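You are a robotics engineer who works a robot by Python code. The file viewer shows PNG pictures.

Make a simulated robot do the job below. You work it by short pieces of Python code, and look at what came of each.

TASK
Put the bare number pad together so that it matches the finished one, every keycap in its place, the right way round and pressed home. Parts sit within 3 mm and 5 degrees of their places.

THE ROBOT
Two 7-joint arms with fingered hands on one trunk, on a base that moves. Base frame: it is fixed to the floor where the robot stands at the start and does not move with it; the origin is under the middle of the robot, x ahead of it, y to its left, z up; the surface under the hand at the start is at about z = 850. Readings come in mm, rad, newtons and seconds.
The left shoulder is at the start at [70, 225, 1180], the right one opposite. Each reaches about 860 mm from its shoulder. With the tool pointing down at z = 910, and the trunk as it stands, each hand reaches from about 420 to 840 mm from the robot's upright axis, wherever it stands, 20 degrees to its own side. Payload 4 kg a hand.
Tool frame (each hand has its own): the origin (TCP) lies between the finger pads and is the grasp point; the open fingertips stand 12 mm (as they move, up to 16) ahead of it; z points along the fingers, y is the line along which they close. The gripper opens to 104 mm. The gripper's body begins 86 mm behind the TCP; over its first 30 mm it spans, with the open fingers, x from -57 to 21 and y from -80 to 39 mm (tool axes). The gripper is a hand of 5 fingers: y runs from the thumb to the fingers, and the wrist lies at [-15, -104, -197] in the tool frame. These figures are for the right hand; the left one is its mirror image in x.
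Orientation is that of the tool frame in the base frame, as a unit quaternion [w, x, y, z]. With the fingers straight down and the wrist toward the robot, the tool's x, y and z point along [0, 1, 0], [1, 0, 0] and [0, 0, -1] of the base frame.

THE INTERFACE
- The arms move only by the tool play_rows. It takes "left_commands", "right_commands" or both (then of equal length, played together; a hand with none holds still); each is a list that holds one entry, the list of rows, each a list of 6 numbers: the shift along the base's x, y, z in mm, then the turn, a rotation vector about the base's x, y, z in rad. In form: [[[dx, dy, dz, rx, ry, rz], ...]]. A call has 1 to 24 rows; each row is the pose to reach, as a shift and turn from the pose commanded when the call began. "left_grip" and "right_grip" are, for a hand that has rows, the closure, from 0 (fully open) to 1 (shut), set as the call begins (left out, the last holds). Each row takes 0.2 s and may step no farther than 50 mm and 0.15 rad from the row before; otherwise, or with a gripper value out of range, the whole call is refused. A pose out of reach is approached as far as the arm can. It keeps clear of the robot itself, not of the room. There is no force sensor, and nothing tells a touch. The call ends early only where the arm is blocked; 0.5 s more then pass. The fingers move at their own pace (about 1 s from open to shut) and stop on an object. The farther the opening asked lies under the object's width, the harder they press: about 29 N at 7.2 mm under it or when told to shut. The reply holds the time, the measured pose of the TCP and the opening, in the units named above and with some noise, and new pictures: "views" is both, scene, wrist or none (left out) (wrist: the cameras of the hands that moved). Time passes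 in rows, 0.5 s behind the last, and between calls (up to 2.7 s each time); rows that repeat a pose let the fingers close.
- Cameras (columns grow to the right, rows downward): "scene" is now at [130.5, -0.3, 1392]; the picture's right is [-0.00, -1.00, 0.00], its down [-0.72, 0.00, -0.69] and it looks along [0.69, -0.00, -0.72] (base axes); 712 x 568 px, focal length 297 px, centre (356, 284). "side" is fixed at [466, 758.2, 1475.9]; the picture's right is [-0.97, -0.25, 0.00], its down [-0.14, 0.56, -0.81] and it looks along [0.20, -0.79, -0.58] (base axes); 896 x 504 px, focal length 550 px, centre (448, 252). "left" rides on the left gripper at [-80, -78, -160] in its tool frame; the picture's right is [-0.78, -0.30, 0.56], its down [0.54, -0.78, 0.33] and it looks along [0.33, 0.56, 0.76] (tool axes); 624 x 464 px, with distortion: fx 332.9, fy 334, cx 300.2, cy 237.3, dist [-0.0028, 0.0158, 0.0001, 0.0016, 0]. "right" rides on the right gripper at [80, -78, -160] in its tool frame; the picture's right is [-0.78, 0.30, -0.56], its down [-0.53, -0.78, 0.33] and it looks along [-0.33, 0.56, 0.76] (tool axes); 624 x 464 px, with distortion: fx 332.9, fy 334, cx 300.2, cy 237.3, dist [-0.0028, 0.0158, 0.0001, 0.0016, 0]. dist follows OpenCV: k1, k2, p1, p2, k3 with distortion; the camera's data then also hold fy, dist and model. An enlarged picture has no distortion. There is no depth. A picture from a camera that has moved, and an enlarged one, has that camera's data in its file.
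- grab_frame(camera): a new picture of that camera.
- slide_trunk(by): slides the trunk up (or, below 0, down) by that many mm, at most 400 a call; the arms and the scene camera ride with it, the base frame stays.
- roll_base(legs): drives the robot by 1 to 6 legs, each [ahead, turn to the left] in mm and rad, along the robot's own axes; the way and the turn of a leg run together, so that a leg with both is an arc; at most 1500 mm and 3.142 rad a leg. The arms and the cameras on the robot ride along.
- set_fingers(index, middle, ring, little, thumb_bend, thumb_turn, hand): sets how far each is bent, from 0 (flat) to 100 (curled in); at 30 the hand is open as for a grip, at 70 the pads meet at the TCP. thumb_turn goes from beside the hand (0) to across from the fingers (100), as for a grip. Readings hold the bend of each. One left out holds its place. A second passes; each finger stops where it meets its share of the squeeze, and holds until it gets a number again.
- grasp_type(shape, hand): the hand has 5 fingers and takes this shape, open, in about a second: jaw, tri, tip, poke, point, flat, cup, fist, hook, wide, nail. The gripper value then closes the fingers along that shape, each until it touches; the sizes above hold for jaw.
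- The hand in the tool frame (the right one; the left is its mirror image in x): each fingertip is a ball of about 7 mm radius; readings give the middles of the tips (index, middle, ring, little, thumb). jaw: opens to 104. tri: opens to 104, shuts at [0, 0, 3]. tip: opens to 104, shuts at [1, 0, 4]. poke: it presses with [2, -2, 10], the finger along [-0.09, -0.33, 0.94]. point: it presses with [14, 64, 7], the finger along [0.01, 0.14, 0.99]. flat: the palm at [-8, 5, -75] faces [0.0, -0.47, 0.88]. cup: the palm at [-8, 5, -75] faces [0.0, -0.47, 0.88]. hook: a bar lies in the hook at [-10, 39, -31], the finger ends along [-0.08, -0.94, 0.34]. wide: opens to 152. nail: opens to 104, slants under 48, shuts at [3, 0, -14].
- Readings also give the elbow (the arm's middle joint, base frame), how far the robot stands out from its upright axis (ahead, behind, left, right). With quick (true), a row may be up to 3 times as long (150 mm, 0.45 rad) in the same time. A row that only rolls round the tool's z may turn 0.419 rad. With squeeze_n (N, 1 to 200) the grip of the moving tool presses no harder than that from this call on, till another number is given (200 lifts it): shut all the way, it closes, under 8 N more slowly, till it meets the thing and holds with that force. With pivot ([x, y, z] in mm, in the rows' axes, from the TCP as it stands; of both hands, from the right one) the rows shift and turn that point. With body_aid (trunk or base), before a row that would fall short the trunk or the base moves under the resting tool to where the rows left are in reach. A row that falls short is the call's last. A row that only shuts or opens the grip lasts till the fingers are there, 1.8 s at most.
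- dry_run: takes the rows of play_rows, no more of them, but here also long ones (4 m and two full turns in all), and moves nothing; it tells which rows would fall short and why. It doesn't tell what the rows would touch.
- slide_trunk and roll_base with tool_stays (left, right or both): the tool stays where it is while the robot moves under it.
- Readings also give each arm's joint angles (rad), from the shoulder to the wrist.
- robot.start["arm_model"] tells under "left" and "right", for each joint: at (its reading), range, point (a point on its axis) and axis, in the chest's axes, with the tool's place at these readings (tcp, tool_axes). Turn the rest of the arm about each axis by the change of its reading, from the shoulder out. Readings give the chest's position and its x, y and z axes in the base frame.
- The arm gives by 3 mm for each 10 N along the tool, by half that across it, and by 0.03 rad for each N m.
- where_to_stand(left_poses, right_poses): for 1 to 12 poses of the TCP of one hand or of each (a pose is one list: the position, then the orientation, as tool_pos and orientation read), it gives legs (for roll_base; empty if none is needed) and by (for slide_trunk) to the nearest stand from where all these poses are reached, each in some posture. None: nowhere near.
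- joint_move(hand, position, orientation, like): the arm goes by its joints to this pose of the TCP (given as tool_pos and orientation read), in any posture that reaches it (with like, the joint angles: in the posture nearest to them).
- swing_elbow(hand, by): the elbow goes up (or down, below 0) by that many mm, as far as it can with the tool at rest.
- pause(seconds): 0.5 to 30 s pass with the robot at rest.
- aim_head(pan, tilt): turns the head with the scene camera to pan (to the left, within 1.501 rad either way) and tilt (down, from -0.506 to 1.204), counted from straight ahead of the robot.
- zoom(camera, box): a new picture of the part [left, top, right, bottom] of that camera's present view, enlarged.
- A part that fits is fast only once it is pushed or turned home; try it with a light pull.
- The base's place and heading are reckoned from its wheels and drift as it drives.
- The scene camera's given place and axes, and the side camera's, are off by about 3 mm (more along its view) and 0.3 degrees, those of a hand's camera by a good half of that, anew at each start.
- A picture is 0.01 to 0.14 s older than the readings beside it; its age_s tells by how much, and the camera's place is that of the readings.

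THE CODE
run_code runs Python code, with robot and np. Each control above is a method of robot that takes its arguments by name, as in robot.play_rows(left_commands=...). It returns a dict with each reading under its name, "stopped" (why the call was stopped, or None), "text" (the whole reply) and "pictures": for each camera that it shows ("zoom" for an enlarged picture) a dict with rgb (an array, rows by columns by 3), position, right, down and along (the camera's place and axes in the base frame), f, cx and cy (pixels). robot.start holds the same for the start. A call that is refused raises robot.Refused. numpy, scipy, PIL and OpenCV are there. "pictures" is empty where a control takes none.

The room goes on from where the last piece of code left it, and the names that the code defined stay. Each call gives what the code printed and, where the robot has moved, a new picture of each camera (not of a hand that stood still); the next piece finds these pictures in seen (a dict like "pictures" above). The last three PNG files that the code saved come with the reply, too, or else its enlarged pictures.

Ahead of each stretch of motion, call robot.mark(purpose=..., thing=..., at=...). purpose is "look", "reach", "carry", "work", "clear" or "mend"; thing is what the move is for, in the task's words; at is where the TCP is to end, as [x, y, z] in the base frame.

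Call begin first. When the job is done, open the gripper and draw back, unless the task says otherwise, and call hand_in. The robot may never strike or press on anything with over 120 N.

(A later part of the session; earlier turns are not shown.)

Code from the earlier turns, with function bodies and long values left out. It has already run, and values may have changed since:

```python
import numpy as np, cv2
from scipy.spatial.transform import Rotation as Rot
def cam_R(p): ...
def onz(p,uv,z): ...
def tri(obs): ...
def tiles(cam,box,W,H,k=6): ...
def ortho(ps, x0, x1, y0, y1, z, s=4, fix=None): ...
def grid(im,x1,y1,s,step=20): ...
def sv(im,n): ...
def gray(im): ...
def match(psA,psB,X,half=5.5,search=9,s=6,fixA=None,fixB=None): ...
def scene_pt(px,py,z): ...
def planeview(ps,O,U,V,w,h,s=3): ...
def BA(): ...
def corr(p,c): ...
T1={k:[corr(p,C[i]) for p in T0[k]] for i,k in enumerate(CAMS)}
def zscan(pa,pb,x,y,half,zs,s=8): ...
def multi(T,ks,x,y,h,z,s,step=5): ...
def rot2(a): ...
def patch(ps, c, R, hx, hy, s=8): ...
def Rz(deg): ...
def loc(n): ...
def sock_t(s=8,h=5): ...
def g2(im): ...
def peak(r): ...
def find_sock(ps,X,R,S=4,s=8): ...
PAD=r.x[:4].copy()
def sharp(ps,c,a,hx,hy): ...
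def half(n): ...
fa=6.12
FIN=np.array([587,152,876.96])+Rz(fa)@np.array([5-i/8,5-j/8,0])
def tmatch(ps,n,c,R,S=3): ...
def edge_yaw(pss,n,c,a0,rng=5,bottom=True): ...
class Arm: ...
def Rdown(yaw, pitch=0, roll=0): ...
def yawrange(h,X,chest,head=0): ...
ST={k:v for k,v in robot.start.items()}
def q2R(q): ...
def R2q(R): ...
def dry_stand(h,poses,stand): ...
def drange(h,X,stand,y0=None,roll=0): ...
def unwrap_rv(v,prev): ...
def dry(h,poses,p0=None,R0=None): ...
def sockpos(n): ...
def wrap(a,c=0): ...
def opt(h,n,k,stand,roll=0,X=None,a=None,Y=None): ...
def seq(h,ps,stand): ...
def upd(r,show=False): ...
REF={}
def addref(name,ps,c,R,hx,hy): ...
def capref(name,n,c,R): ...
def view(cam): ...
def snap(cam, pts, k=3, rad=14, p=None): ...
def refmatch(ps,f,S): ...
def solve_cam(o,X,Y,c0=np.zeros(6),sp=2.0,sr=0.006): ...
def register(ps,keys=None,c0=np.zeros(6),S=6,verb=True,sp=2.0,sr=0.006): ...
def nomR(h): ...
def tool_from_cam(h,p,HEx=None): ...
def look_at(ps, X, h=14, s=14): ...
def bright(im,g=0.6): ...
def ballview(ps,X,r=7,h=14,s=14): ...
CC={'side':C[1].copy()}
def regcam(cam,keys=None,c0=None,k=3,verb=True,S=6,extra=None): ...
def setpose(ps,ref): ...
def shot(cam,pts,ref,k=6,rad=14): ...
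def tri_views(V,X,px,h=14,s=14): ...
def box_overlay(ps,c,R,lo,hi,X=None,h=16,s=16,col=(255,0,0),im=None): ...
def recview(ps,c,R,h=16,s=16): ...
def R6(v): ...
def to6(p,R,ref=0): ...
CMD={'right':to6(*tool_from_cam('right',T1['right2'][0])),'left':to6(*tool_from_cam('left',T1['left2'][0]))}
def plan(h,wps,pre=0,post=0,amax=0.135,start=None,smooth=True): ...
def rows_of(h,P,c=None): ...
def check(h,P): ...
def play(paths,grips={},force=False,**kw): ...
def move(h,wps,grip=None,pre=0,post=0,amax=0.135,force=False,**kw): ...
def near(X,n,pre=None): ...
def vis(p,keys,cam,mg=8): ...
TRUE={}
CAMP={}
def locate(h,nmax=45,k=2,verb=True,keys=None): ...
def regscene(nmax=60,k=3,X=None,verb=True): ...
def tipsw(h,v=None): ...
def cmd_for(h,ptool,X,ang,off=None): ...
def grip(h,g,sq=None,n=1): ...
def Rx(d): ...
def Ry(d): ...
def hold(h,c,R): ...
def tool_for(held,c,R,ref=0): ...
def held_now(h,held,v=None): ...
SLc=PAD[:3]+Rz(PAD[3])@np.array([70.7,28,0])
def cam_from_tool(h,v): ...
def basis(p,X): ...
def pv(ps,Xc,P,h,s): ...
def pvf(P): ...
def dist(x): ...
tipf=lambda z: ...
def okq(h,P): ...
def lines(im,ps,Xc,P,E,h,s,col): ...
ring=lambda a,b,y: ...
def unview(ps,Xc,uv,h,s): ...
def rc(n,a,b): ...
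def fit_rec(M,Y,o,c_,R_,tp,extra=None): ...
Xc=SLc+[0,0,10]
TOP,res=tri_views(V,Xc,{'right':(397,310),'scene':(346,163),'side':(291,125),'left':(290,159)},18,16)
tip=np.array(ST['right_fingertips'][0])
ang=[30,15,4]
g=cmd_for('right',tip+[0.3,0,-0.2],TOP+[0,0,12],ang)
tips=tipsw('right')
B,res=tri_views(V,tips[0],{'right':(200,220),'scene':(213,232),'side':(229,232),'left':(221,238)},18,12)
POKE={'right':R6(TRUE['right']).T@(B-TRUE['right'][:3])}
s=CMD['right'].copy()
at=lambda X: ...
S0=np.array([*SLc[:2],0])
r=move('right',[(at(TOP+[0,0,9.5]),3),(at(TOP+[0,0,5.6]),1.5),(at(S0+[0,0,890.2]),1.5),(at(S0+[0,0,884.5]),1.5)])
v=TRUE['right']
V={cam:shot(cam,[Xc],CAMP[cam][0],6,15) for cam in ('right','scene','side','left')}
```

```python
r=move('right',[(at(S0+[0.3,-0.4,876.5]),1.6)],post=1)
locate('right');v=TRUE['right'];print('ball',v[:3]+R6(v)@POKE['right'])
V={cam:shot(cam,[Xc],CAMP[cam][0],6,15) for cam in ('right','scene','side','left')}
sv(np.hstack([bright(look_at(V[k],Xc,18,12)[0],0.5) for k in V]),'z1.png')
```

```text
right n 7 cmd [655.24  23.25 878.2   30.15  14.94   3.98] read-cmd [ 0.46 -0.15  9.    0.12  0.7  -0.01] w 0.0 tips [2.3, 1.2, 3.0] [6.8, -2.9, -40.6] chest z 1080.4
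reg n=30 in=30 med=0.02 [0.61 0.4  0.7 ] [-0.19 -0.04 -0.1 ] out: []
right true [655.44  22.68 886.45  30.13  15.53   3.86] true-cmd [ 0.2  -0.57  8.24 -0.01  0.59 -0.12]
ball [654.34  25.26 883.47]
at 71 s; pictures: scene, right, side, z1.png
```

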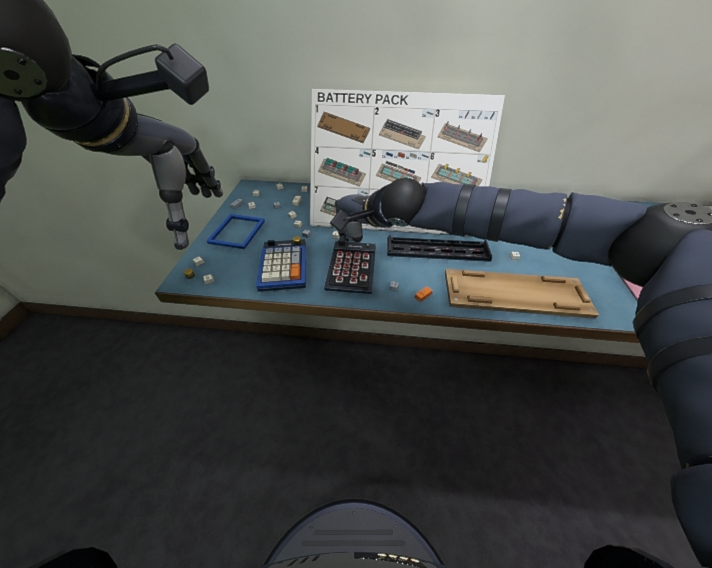

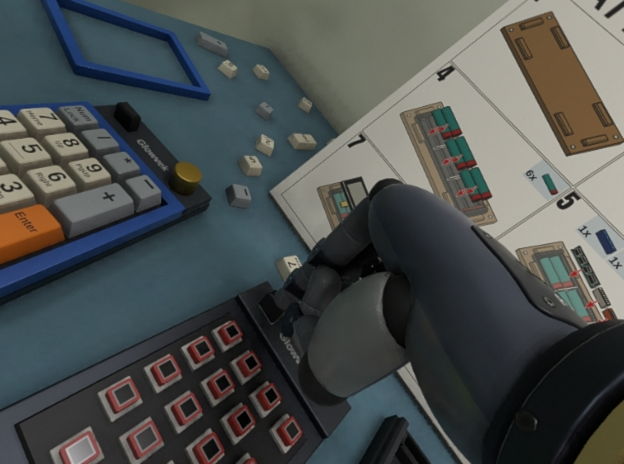

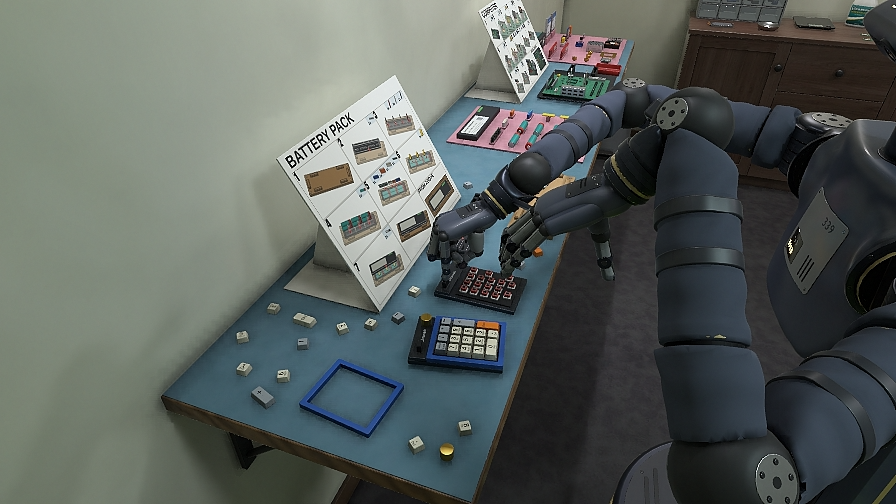

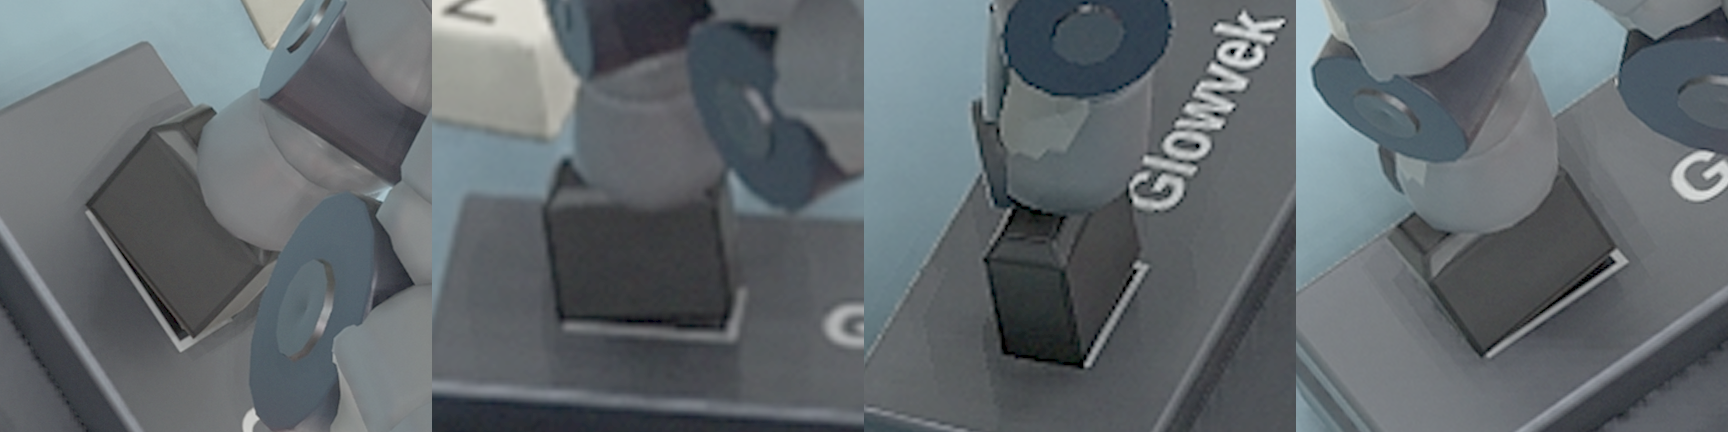

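```python
r=move('right',[(at(S0+[-1.2,-3.0,876.0]),1.0)],post=1)
locate('right');v=TRUE['right'];print('ball',v[:3]+R6(v)@POKE['right'])
V={cam:shot(cam,[Xc],CAMP[cam][0],6,15) for cam in ('right','scene','side','left')}
Rf=Rz(PAD[3]+90)@Rx(-90);cR=SLc+[0,0,6]
sv(np.hstack([box_overlay(V[k],cR,Rf,[-7.5,-4.5,-3.5],[7.5,6,3.5],h=15,s=15) for k in V]),'z1.png')
```

```text
right n 5 cmd [653.74  20.65 877.7   30.15  14.94   3.98] read-cmd [-0.24 -0.15  9.8   0.12  0.7  -0.01] w 0.0 tips [1.7, 2.7, 4.6] [6.8, -2.9, -40.6] chest z 1080.4
reg n=30 in=30 med=0.02 [0.78 0.22 0.64] [-0.04 -0.06 -0.15] out: []
right true [653.51  21.12 886.29  30.17  15.54   3.87] true-cmd [-0.23  0.47  8.58  0.03  0.6  -0.11]
ball [652.42  23.7  883.31]
at 73 s; pictures: scene, side, z1.png
```

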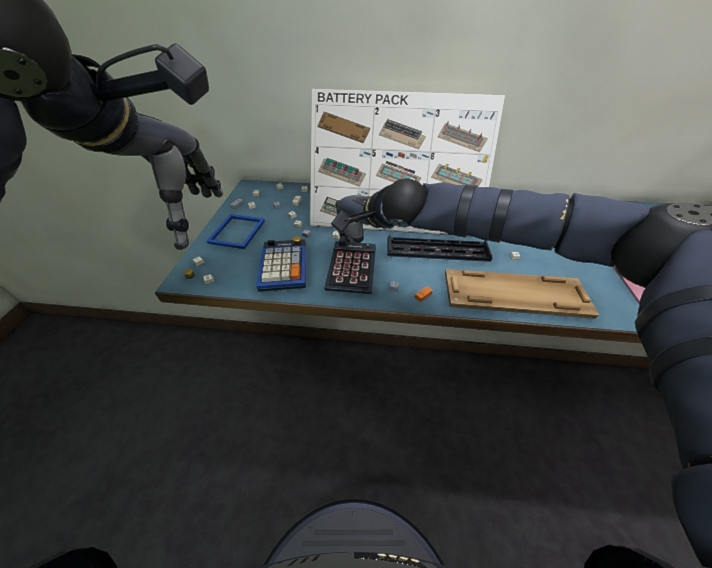

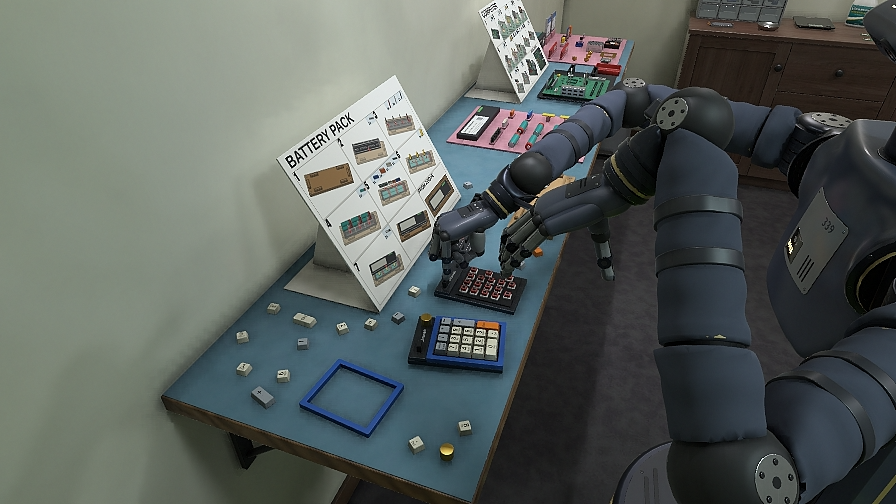

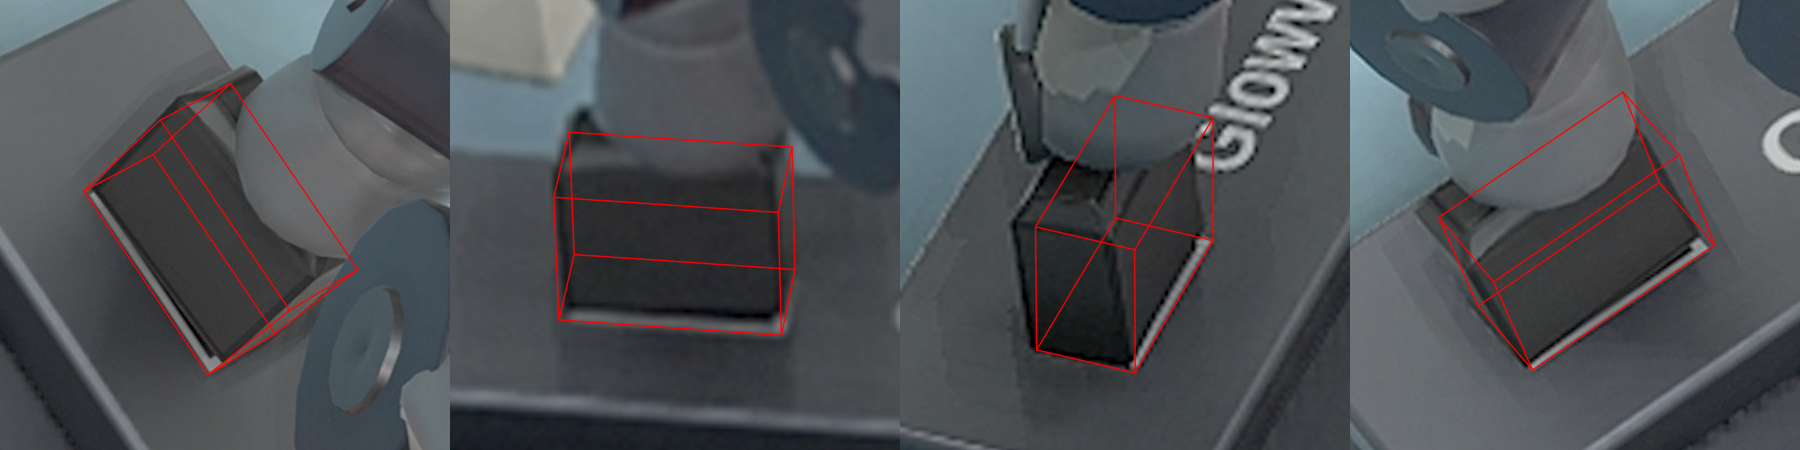

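```python
g=cmd_for('right',POKE['right'],S0+[-1,0,889.5],[30,22,4],off=np.array([1.0,0,1.2,0,0,-0.2]))
r=move('right',[(CMD['right']+[0,0,9,0,0,0],4.5),(g,4)])
locate('right');v=TRUE['right'];print('ball',v[:3]+R6(v)@POKE['right'])
V={cam:shot(cam,[Xc],CAMP[cam][0],6,15) for cam in ('right','scene','side','left')}
sv(np.hstack([box_overlay(V[k],cR,Rf,[-7.5,-4.5,-3.5],[7.5,6,3.5],X=cR+[0,0,4],h=15,s=15) for k in V]),'z1.png')
```

```text
right n 4 cmd [653.87  23.5  891.22  30.    22.     4.2 ] read-cmd [ 0.93 -0.9   3.58  0.03  0.08  0.07] w 0.0 tips [2.0, -0.1, 2.9] [6.8, -2.9, -40.6] chest z 1070.7
reg n=31 in=31 med=0.02 [-0.77 -0.11 -0.77] [ 0.03 -0.01 -0.2 ] out: []
right true [653.33  22.22 893.17  29.93  21.97   4.24] true-cmd [-0.54 -1.29  1.96 -0.07 -0.03  0.04]
ball [652.52  24.98 890.27]
at 74 s; pictures: scene, right, side, z1.png
```

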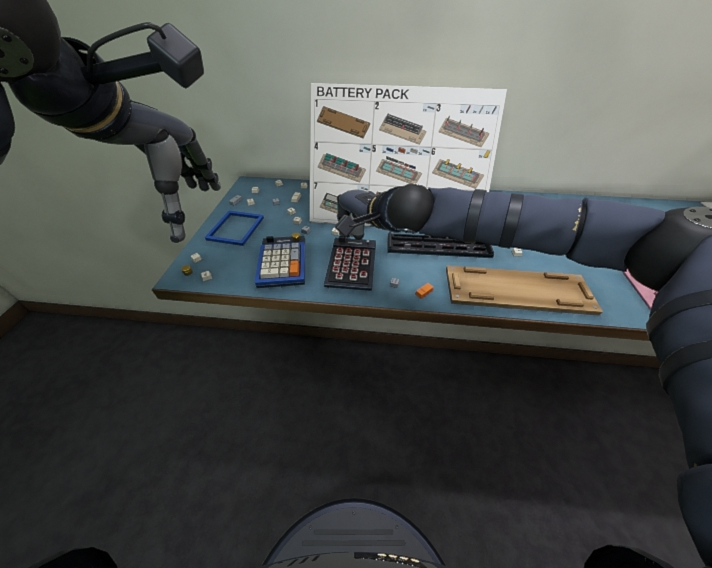

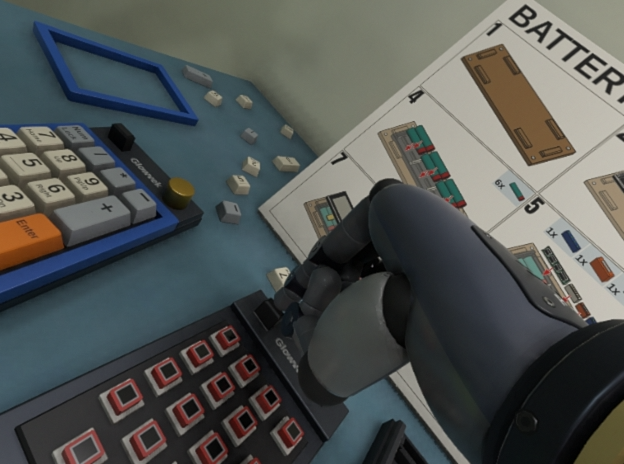

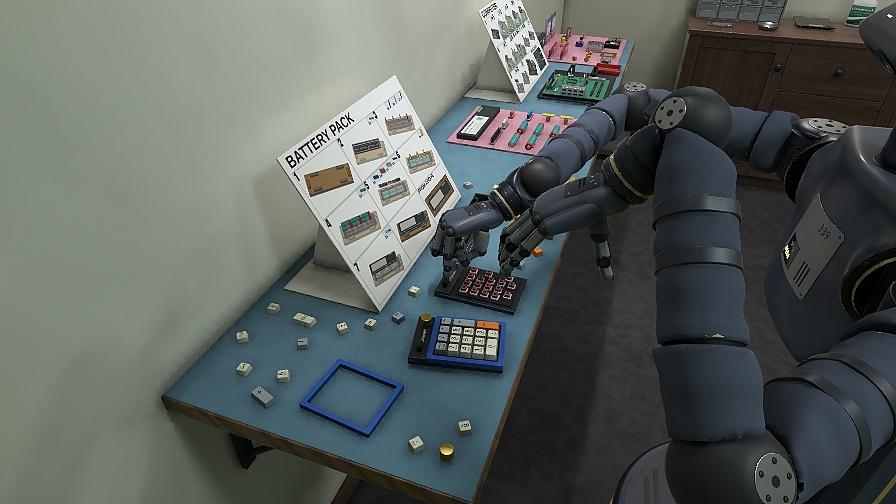

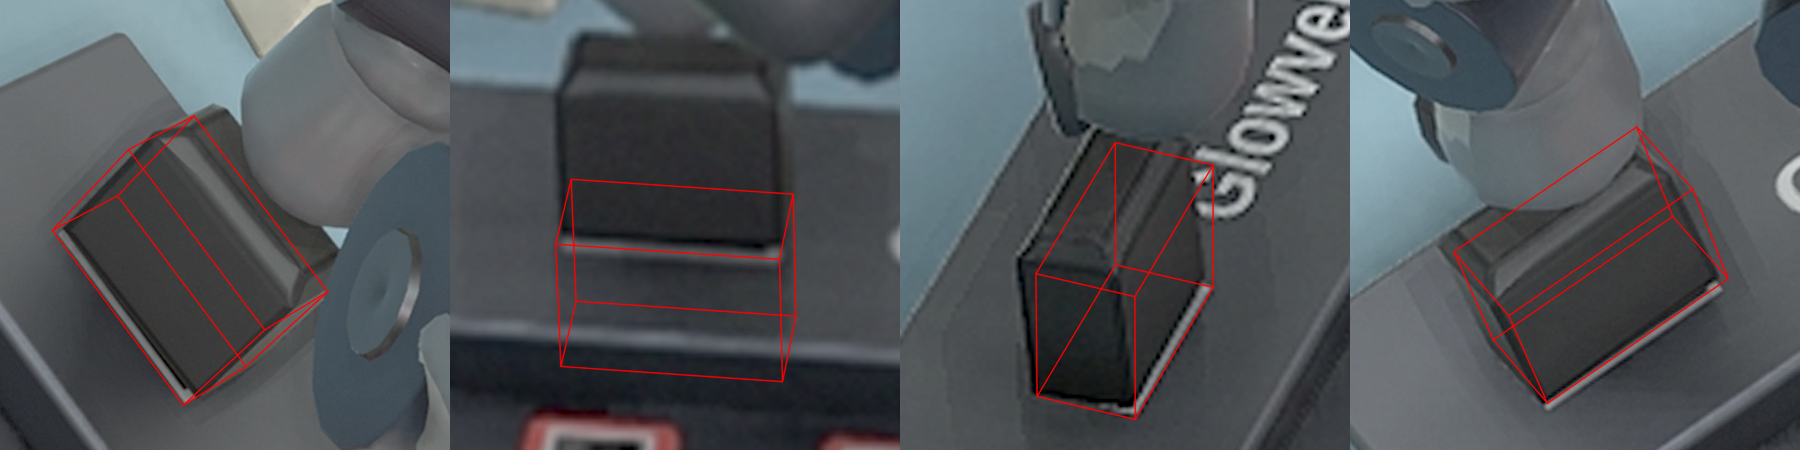

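```python
v=TRUE['right'];B=v[:3]+R6(v)@POKE['right'];s=CMD['right'].copy()
r=move('right',[(at([655.2,25.9,886]),2.5),(at([655.0,25.9,882]),2),(at([652.0,25.9,876]),1.5)],post=1)
locate('right');v=TRUE['right'];print('ball',v[:3]+R6(v)@POKE['right'])
V={cam:shot(cam,[Xc],CAMP[cam][0],6,15) for cam in ('right','side')}
sv(np.hstack([box_overlay(V[k],cR,Rf,[-7.5,-4.5,-3.5],[7.5,6,3.5],X=cR+[0,0,4],h=15,s=18) for k in V]),'z1.png')
```

```text
right n 12 cmd [653.35  24.42 876.95  30.    22.     4.2 ] read-cmd [ 0.85 -0.42  9.15  0.1   0.6   0.08] w 0.0 tips [1.9, 2.9, 3.6] [6.8, -2.9, -40.6] chest z 1070.5
reg n=32 in=32 med=0.02 [0.16 0.5  0.09] [-0.11 -0.11 -0.17] out: []
right true [654.    23.39 884.83  29.88  22.54   4.37] true-cmd [ 0.65 -1.03  7.88 -0.12  0.54  0.17]
ball [653.21  26.18 881.93]
at 76 s; pictures: scene, right, side, z1.png
```

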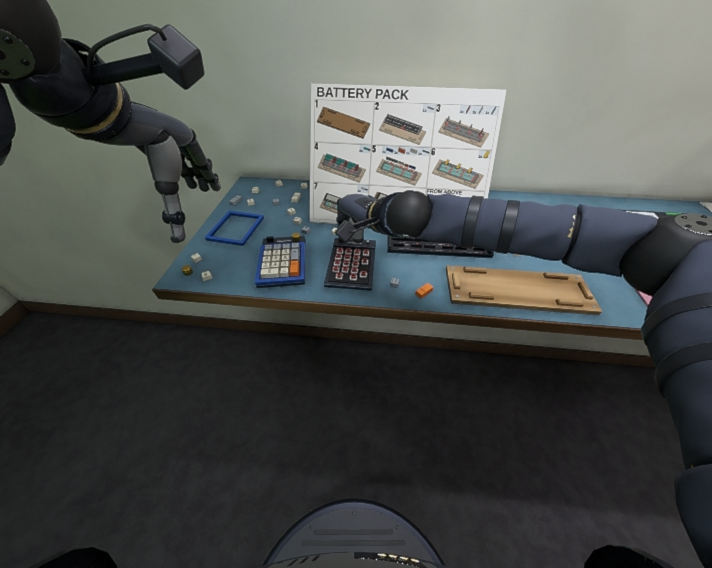

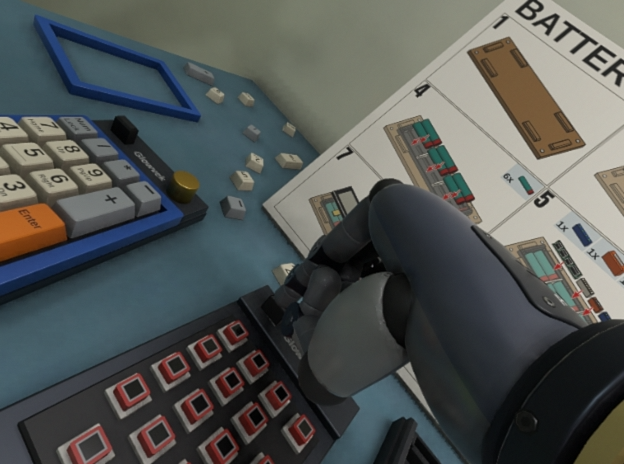

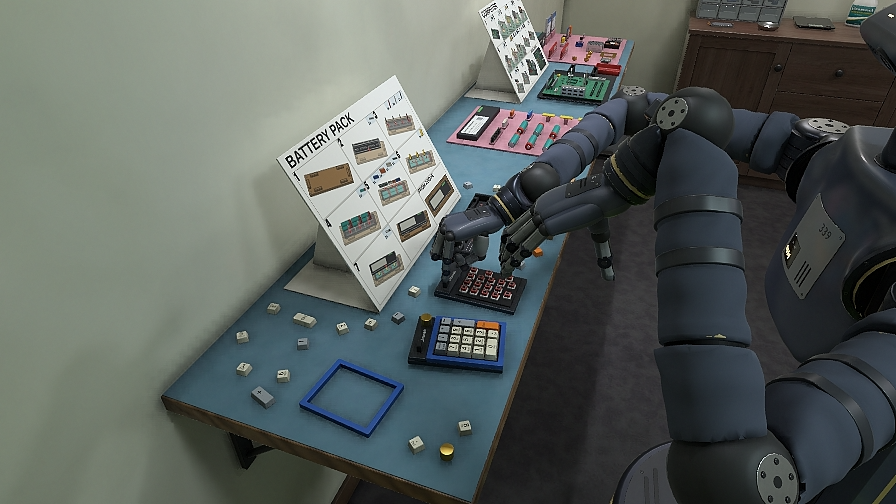

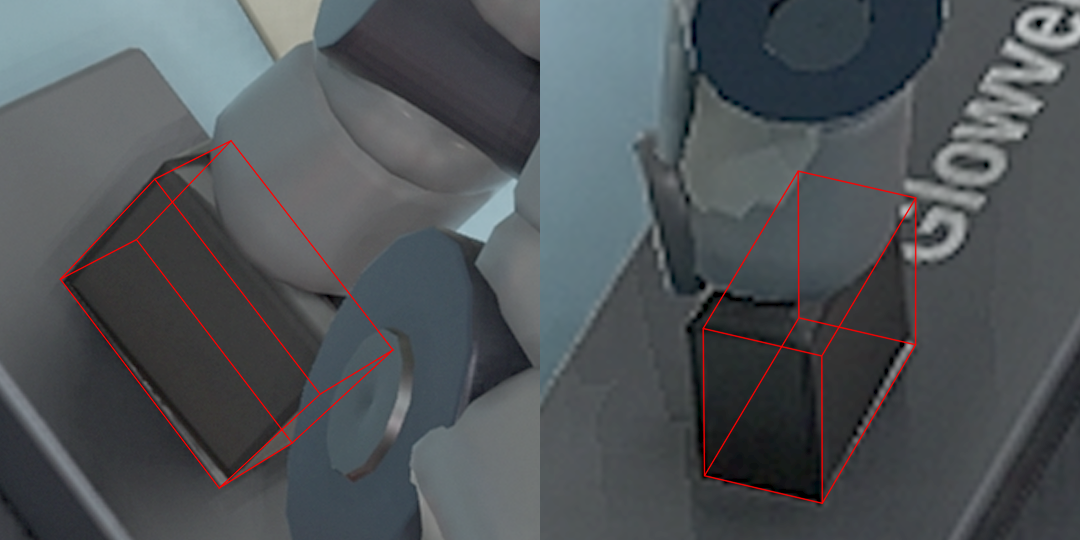

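```python
r=move('right',[(at([649.6,24.6,875.6]),1.0)],post=1)
locate('right');v=TRUE['right'];print('ball',v[:3]+R6(v)@POKE['right'])
V={cam:shot(cam,[Xc],CAMP[cam][0],6,15) for cam in ('right','side')}
a1=np.hstack([box_overlay(V[k],cR,Rf,[-7.5,-4.5,-3.5],[7.5,6,3.5],X=cR+[0,0,4],h=15,s=15) for k in V])
robot.mark(purpose='clear',thing='receiver plug',at=[650,25,905])
r=move('right',[(at([651,25,886]),5),(at([648,20,905]),12)])
locate('right')
V={cam:shot(cam,[Xc],CAMP[cam][0],6,15) for cam in ('right','side')}
a2=np.hstack([box_overlay(V[k],cR,Rf,[-7.5,-4.5,-3.5],[7.5,6,3.5],X=cR+[0,0,4],h=15,s=15) for k in V])
sv(np.hstack([a1,a2]),'z1.png')
cF=FIN+Rz(fa)@np.array([70.7,28,0]);cF[2]=871.1
sv(np.hstack([box_overlay(T1[k],cF,Rz(fa+90)@Rx(-90),[-7.5,-4.5,-3.5],[7.5,6,3.5],X=cF+[0,0,4],h=15,s=15) for k in ('left','side')]),'z2.png')
```

```text
right n 4 cmd [650.95  23.12 876.55  30.    22.     4.2 ] read-cmd [ 0.95 -0.42 10.65  0.1   0.6   0.08] w 0.0 tips [3.0, 0.8, 3.7] [6.8, -2.9, -40.6] chest z 1071.8
reg n=31 in=31 med=0.02 [0.96 0.7  1.11] [-0.15 -0.01 -0.14] out: []
right true [652.13  22.88 884.8   29.96  22.58   4.32] true-cmd [ 1.18 -0.24  8.26 -0.04  0.58  0.12]
ball [651.34  25.66 881.91]
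right n 5 cmd [649.35  18.52 905.95  30.    22.     4.2 ] read-cmd [ 0.65 -0.72  2.55  0.04 -0.02  0.01] w 0.0 tips [2.8, -1.6, 2.2] [6.8, -2.9, -40.6] chest z 1071.1
reg n=31 in=31 med=0.02 [0.19 0.25 0.84] [-0.16 -0.11 -0.15] out: []
right true [649.09  17.25 908.49  29.9   21.98   4.26] true-cmd [-0.27 -1.28  2.54 -0.1  -0.02  0.06]
at 79 s; pictures: scene, right, side, z1.png, z2.png
```

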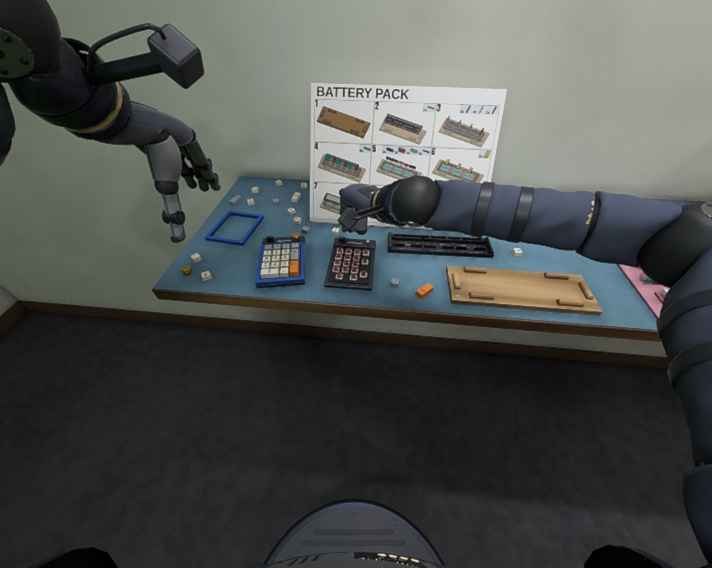

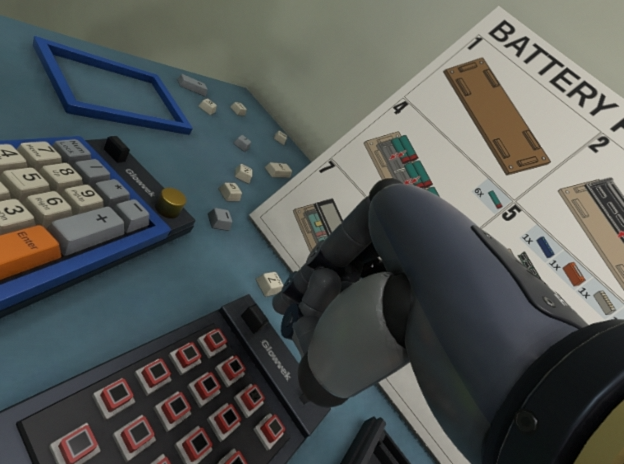

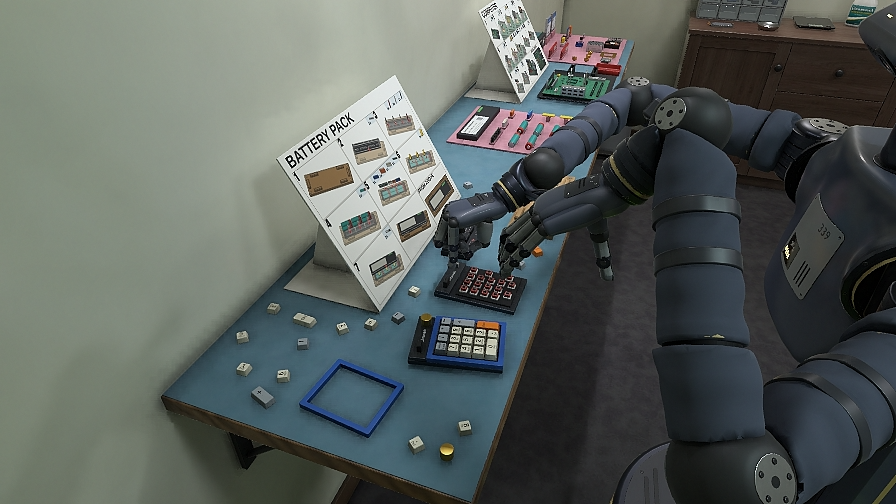

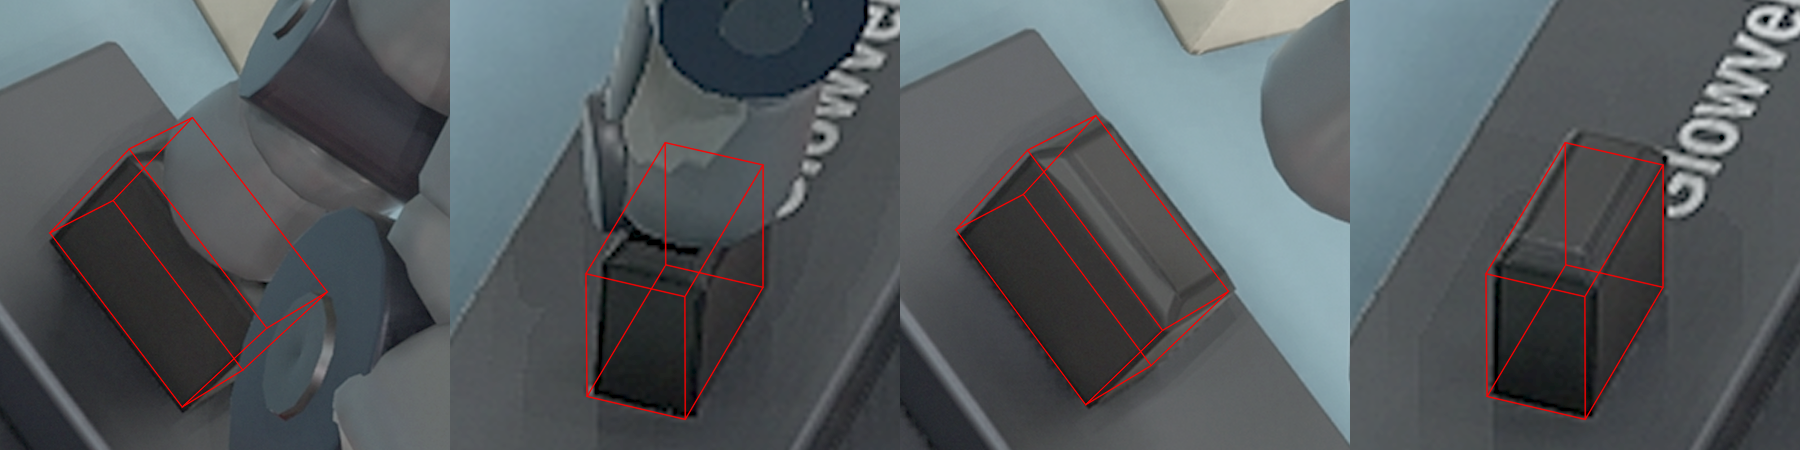

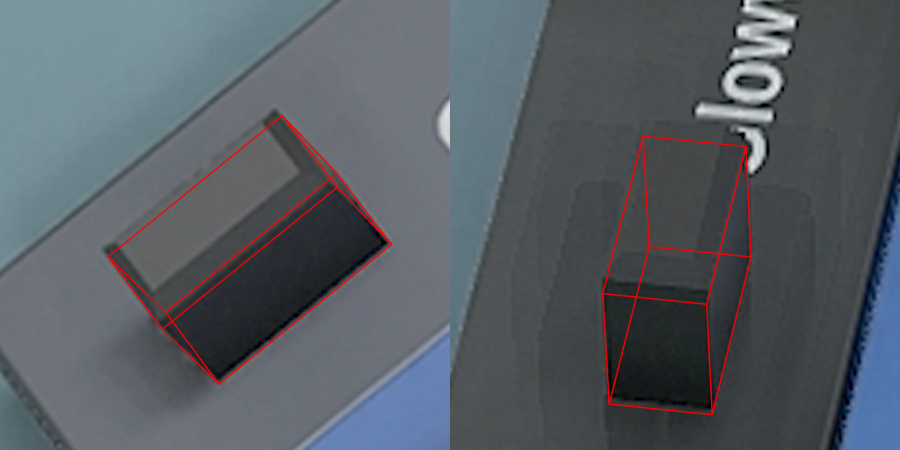

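```python
robot.mark(purpose='clear',thing='receiver plug',at=[500,-370,985])
r=move('right',[([625,-20,945,25,15,0],30),([500,-370,985,-15,0,0],45)])
robot.mark(purpose='reach',thing='frame',at=[726,287,858])
x0=np.array(ST['robot x, y, heading']);r=upd(robot.roll_base(legs=[[180,0]]),True)
x1=np.array(ST['robot x, y, heading']);print(x1-x0)
```

```text
right n 12 cmd [ 500. -370.  985.  -15.    0.    0.] read-cmd [ 0.3  -0.1   1.2  -0.11 -0.09  0.07] w 0.0 tips [2.8, -1.6, 2.2] [6.8, -2.9, -40.6] chest z 1071.5
t: 83.6
left_tool_pos: [648.2, 206.7, 1073.2]
left_orientation: [0.0, 0.707, 0.708, -0.001]
left_grip_width: 103.8
left_shape: jaw
left_bend: [30.0, 30.0, 30.0, 30.0, 30.0, 97.0]
left_fingertips: [[-6.4, 58.0, 3.0], [11.5, 57.8, 3.5], [27.3, 59.7, 0.3], [43.0, 56.7, -18.5], [0.1, -58.5, 2.1]]
left_joint angles: [1.518, 0.808, -0.766, 2.094, 1.271, -2.005, 1.03]
left_elbow: [489.7, 457.1, 1070.2]
right_tool_pos: [685.2, -366.5, 986.9]
right_orientation: [0.0, 0.793, 0.609, -0.002]
right_grip_width: 0.0
right_shape: poke
right_bend: [71.0, 93.0, 95.0, 96.0, 100.0, 100.0]
right_fingertips: [[2.8, -1.6, 2.2], [-9.0, -4.0, -47.3], [-25.3, -6.8, -55.7], [-36.9, -8.8, -61.6], [6.8, -2.9, -40.6]]
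right_joint angles: [2.025, 1.332, -1.707, 2.035, -1.868, 1.426, -2.178]
right_elbow: [343.4, -537.5, 1109.8]
trunk travel left (down, up): [-566.0, 374.0]
robot x, y, heading: [185.1, -3.1, 0.003]
stands out: [546.0, 270.0, 532.0, 610.0]
chest position: [183.1, -0.7, 1070.7]
chest axes: [[1.0, 0.0025, 0.0004], [-0.0025, 1.0, 0.0001], [-0.0004, -0.0001, 1.0]]
head pan, tilt: [-0.003, 0.81]
[188.4  -3.    0. ]
at 84 s; pictures: scene, right, left, side
```

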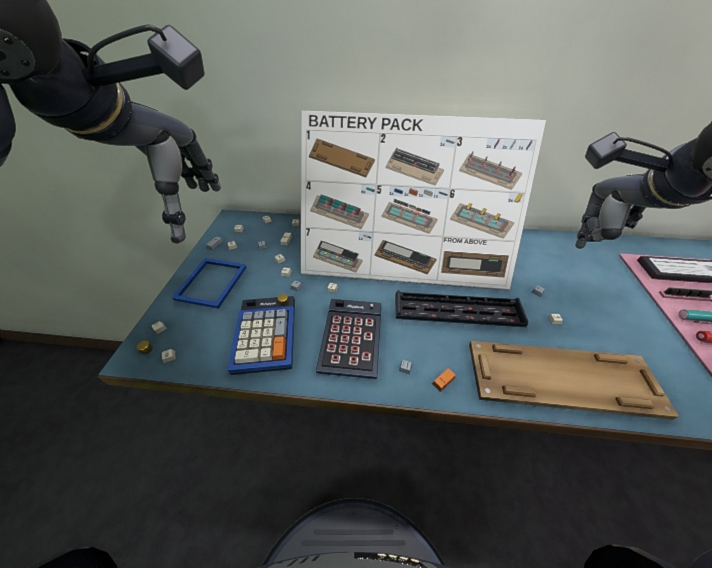

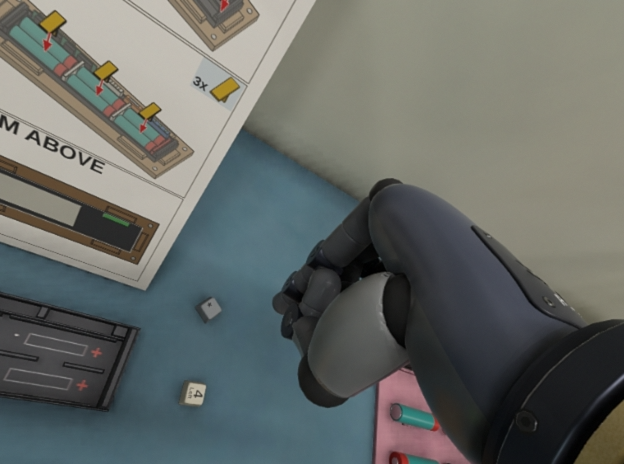

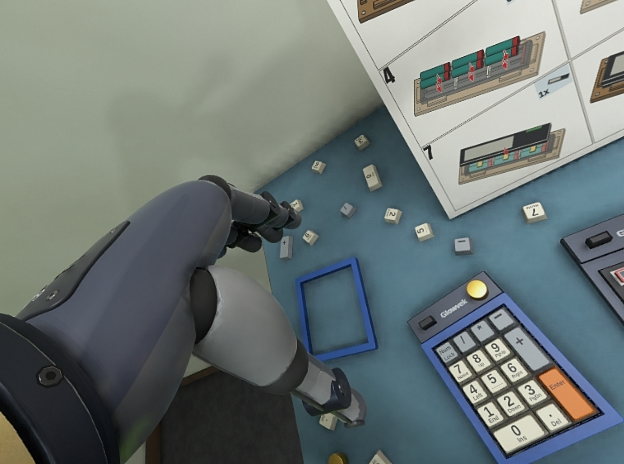

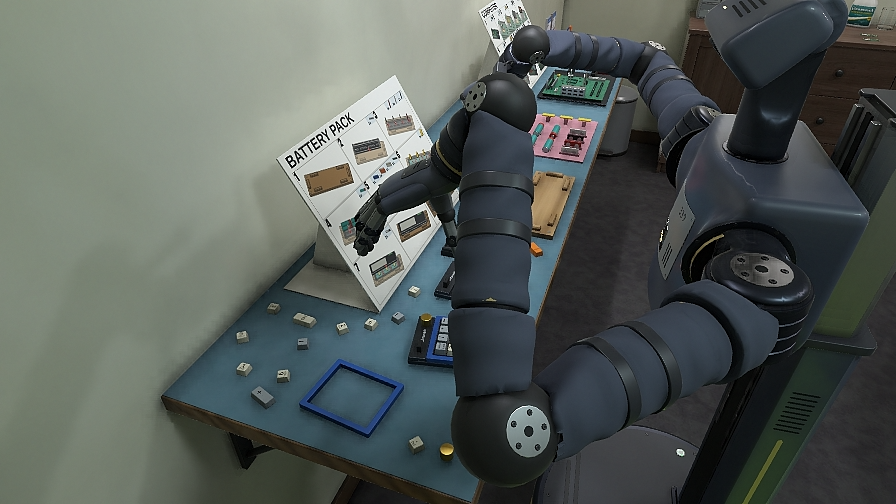

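```python
old=CC['scene'].copy()
p=view('scene');ks=vis(p,[k for k in near(PAD[:3],200) if k[0]!='S'],'scene');ps=snap('scene',[REF[n]['c'] for n in ks],3,12,p)
qs,c,nm=register(ps,ks,c0=old,S=9,sp=5,sr=0.01);CAMP['scene']=qs;CC['scene']=c
print('drift',c[:3]-old[:3],np.degrees(c[3:]-old[3:]))
DR=np.concatenate([c[:2]-old[:2],[0],[0,0,c[5]-old[5]]]);DRo=np.array(p['position'])
def drift(p):
    q=dict(p);Rr=Rot.from_rotvec(DR[3:]).as_matrix();q['position']=DRo+DR[:3]+Rr@(np.array(p['position'],float)-DRo);q['right'],q['down'],q['along']=cam_R(p)@Rr.T;return q
def locate(h,nmax=45,k=2,verb=True,keys=None,extra=()):
    p=view(h);pd=drift(p);ks=vis(pd,near(CMD[h],200) if keys is None else keys,h)[:nmax]
    ps=[drift(q) for q in snap(h,[REF[n]['c'] for n in ks]+list(extra),k,12,pd)];qs,c,nm=register(ps,ks,verb=verb,S=6)
    CAMP[h]=qs;pt,Rt=tool_from_cam(h,qs[0]);TRUE[h]=to6(pt,Rt,CMD[h][3]);print(h,'true',TRUE[h],'true-cmd',TRUE[h]-CMD[h]);return TRUE[h]
def rows_of(h,P,c=None):
    c=CMD[h] if c is None else c;R0=R6(c);rows=[];prev=np.zeros(3);Ri=Rot.from_rotvec(DR[3:]).inv()
    for v in P:
        prev=unwrap_rv(Rot.from_matrix(R6(v)@R0.T).as_rotvec(),prev);rows.append([*Ri.apply(v[:3]-c[:3]),*Ri.apply(prev)])
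    return np.array(rows).round(5).tolist()
for h in CMD:
    CMD[h][0]+=183;locate(h);CMD[h][:4]=TRUE[h][:4]
sv(np.hstack([patch(T1['left'],[PAD[0],PAD[1],861],Rz(PAD[3]),62,52,6),patch(T1['side'],[PAD[0],PAD[1],861],Rz(PAD[3]),62,52,6),patch(CAMP['scene'],[PAD[0],PAD[1],861],Rz(PAD[3]),62,52,6)]),'z1.png')
sv(np.hstack([patch(T1[k],[FIN[0],FIN[1],868],Rz(fa),62,52,6) for k in ('left','side')]+[patch(CAMP['scene'],[FIN[0],FIN[1],868],Rz(fa),62,52,6)]),'z2.png')
sv(np.hstack([patch(T1[k],[726,287.4,858],Rz(-12),62,52,6) for k in ('left2','side')]+[patch(shot('left',[[726,287,858]],CAMP['left'][0],2,70),[726,287.4,858],Rz(-12),62,52,6)]),'z3.png')
```

```text
reg n=67 in=67 med=0.04 [-1.11 -2.22  2.16] [-0.22  0.23 -0.1 ] out: []
drift [ 1.35 -1.    0.1 ] [-0.01  0.01 -0.06]
reg n=11 in=11 med=0.03 [0.36 1.59 0.84] [-0.12 -0.05 -0.05] out: []
right true [ 685.45 -366.88  985.87  -14.98   -0.08   -0.27] true-cmd [ 2.45  3.12  0.87  0.02 -0.08 -0.27]
reg n=35 in=34 med=0.05 [-0.1   0.59 -0.17] [ 0.    0.07 -0.17] out: ['P65']
left true [ 650.95  205.68 1072.14   -0.18   -0.18    0.01] true-cmd [-0.23  0.54  0.53 -0.18 -0.18  0.01]
at 84 s; pictures: z1.png, z2.png, z3.png
```

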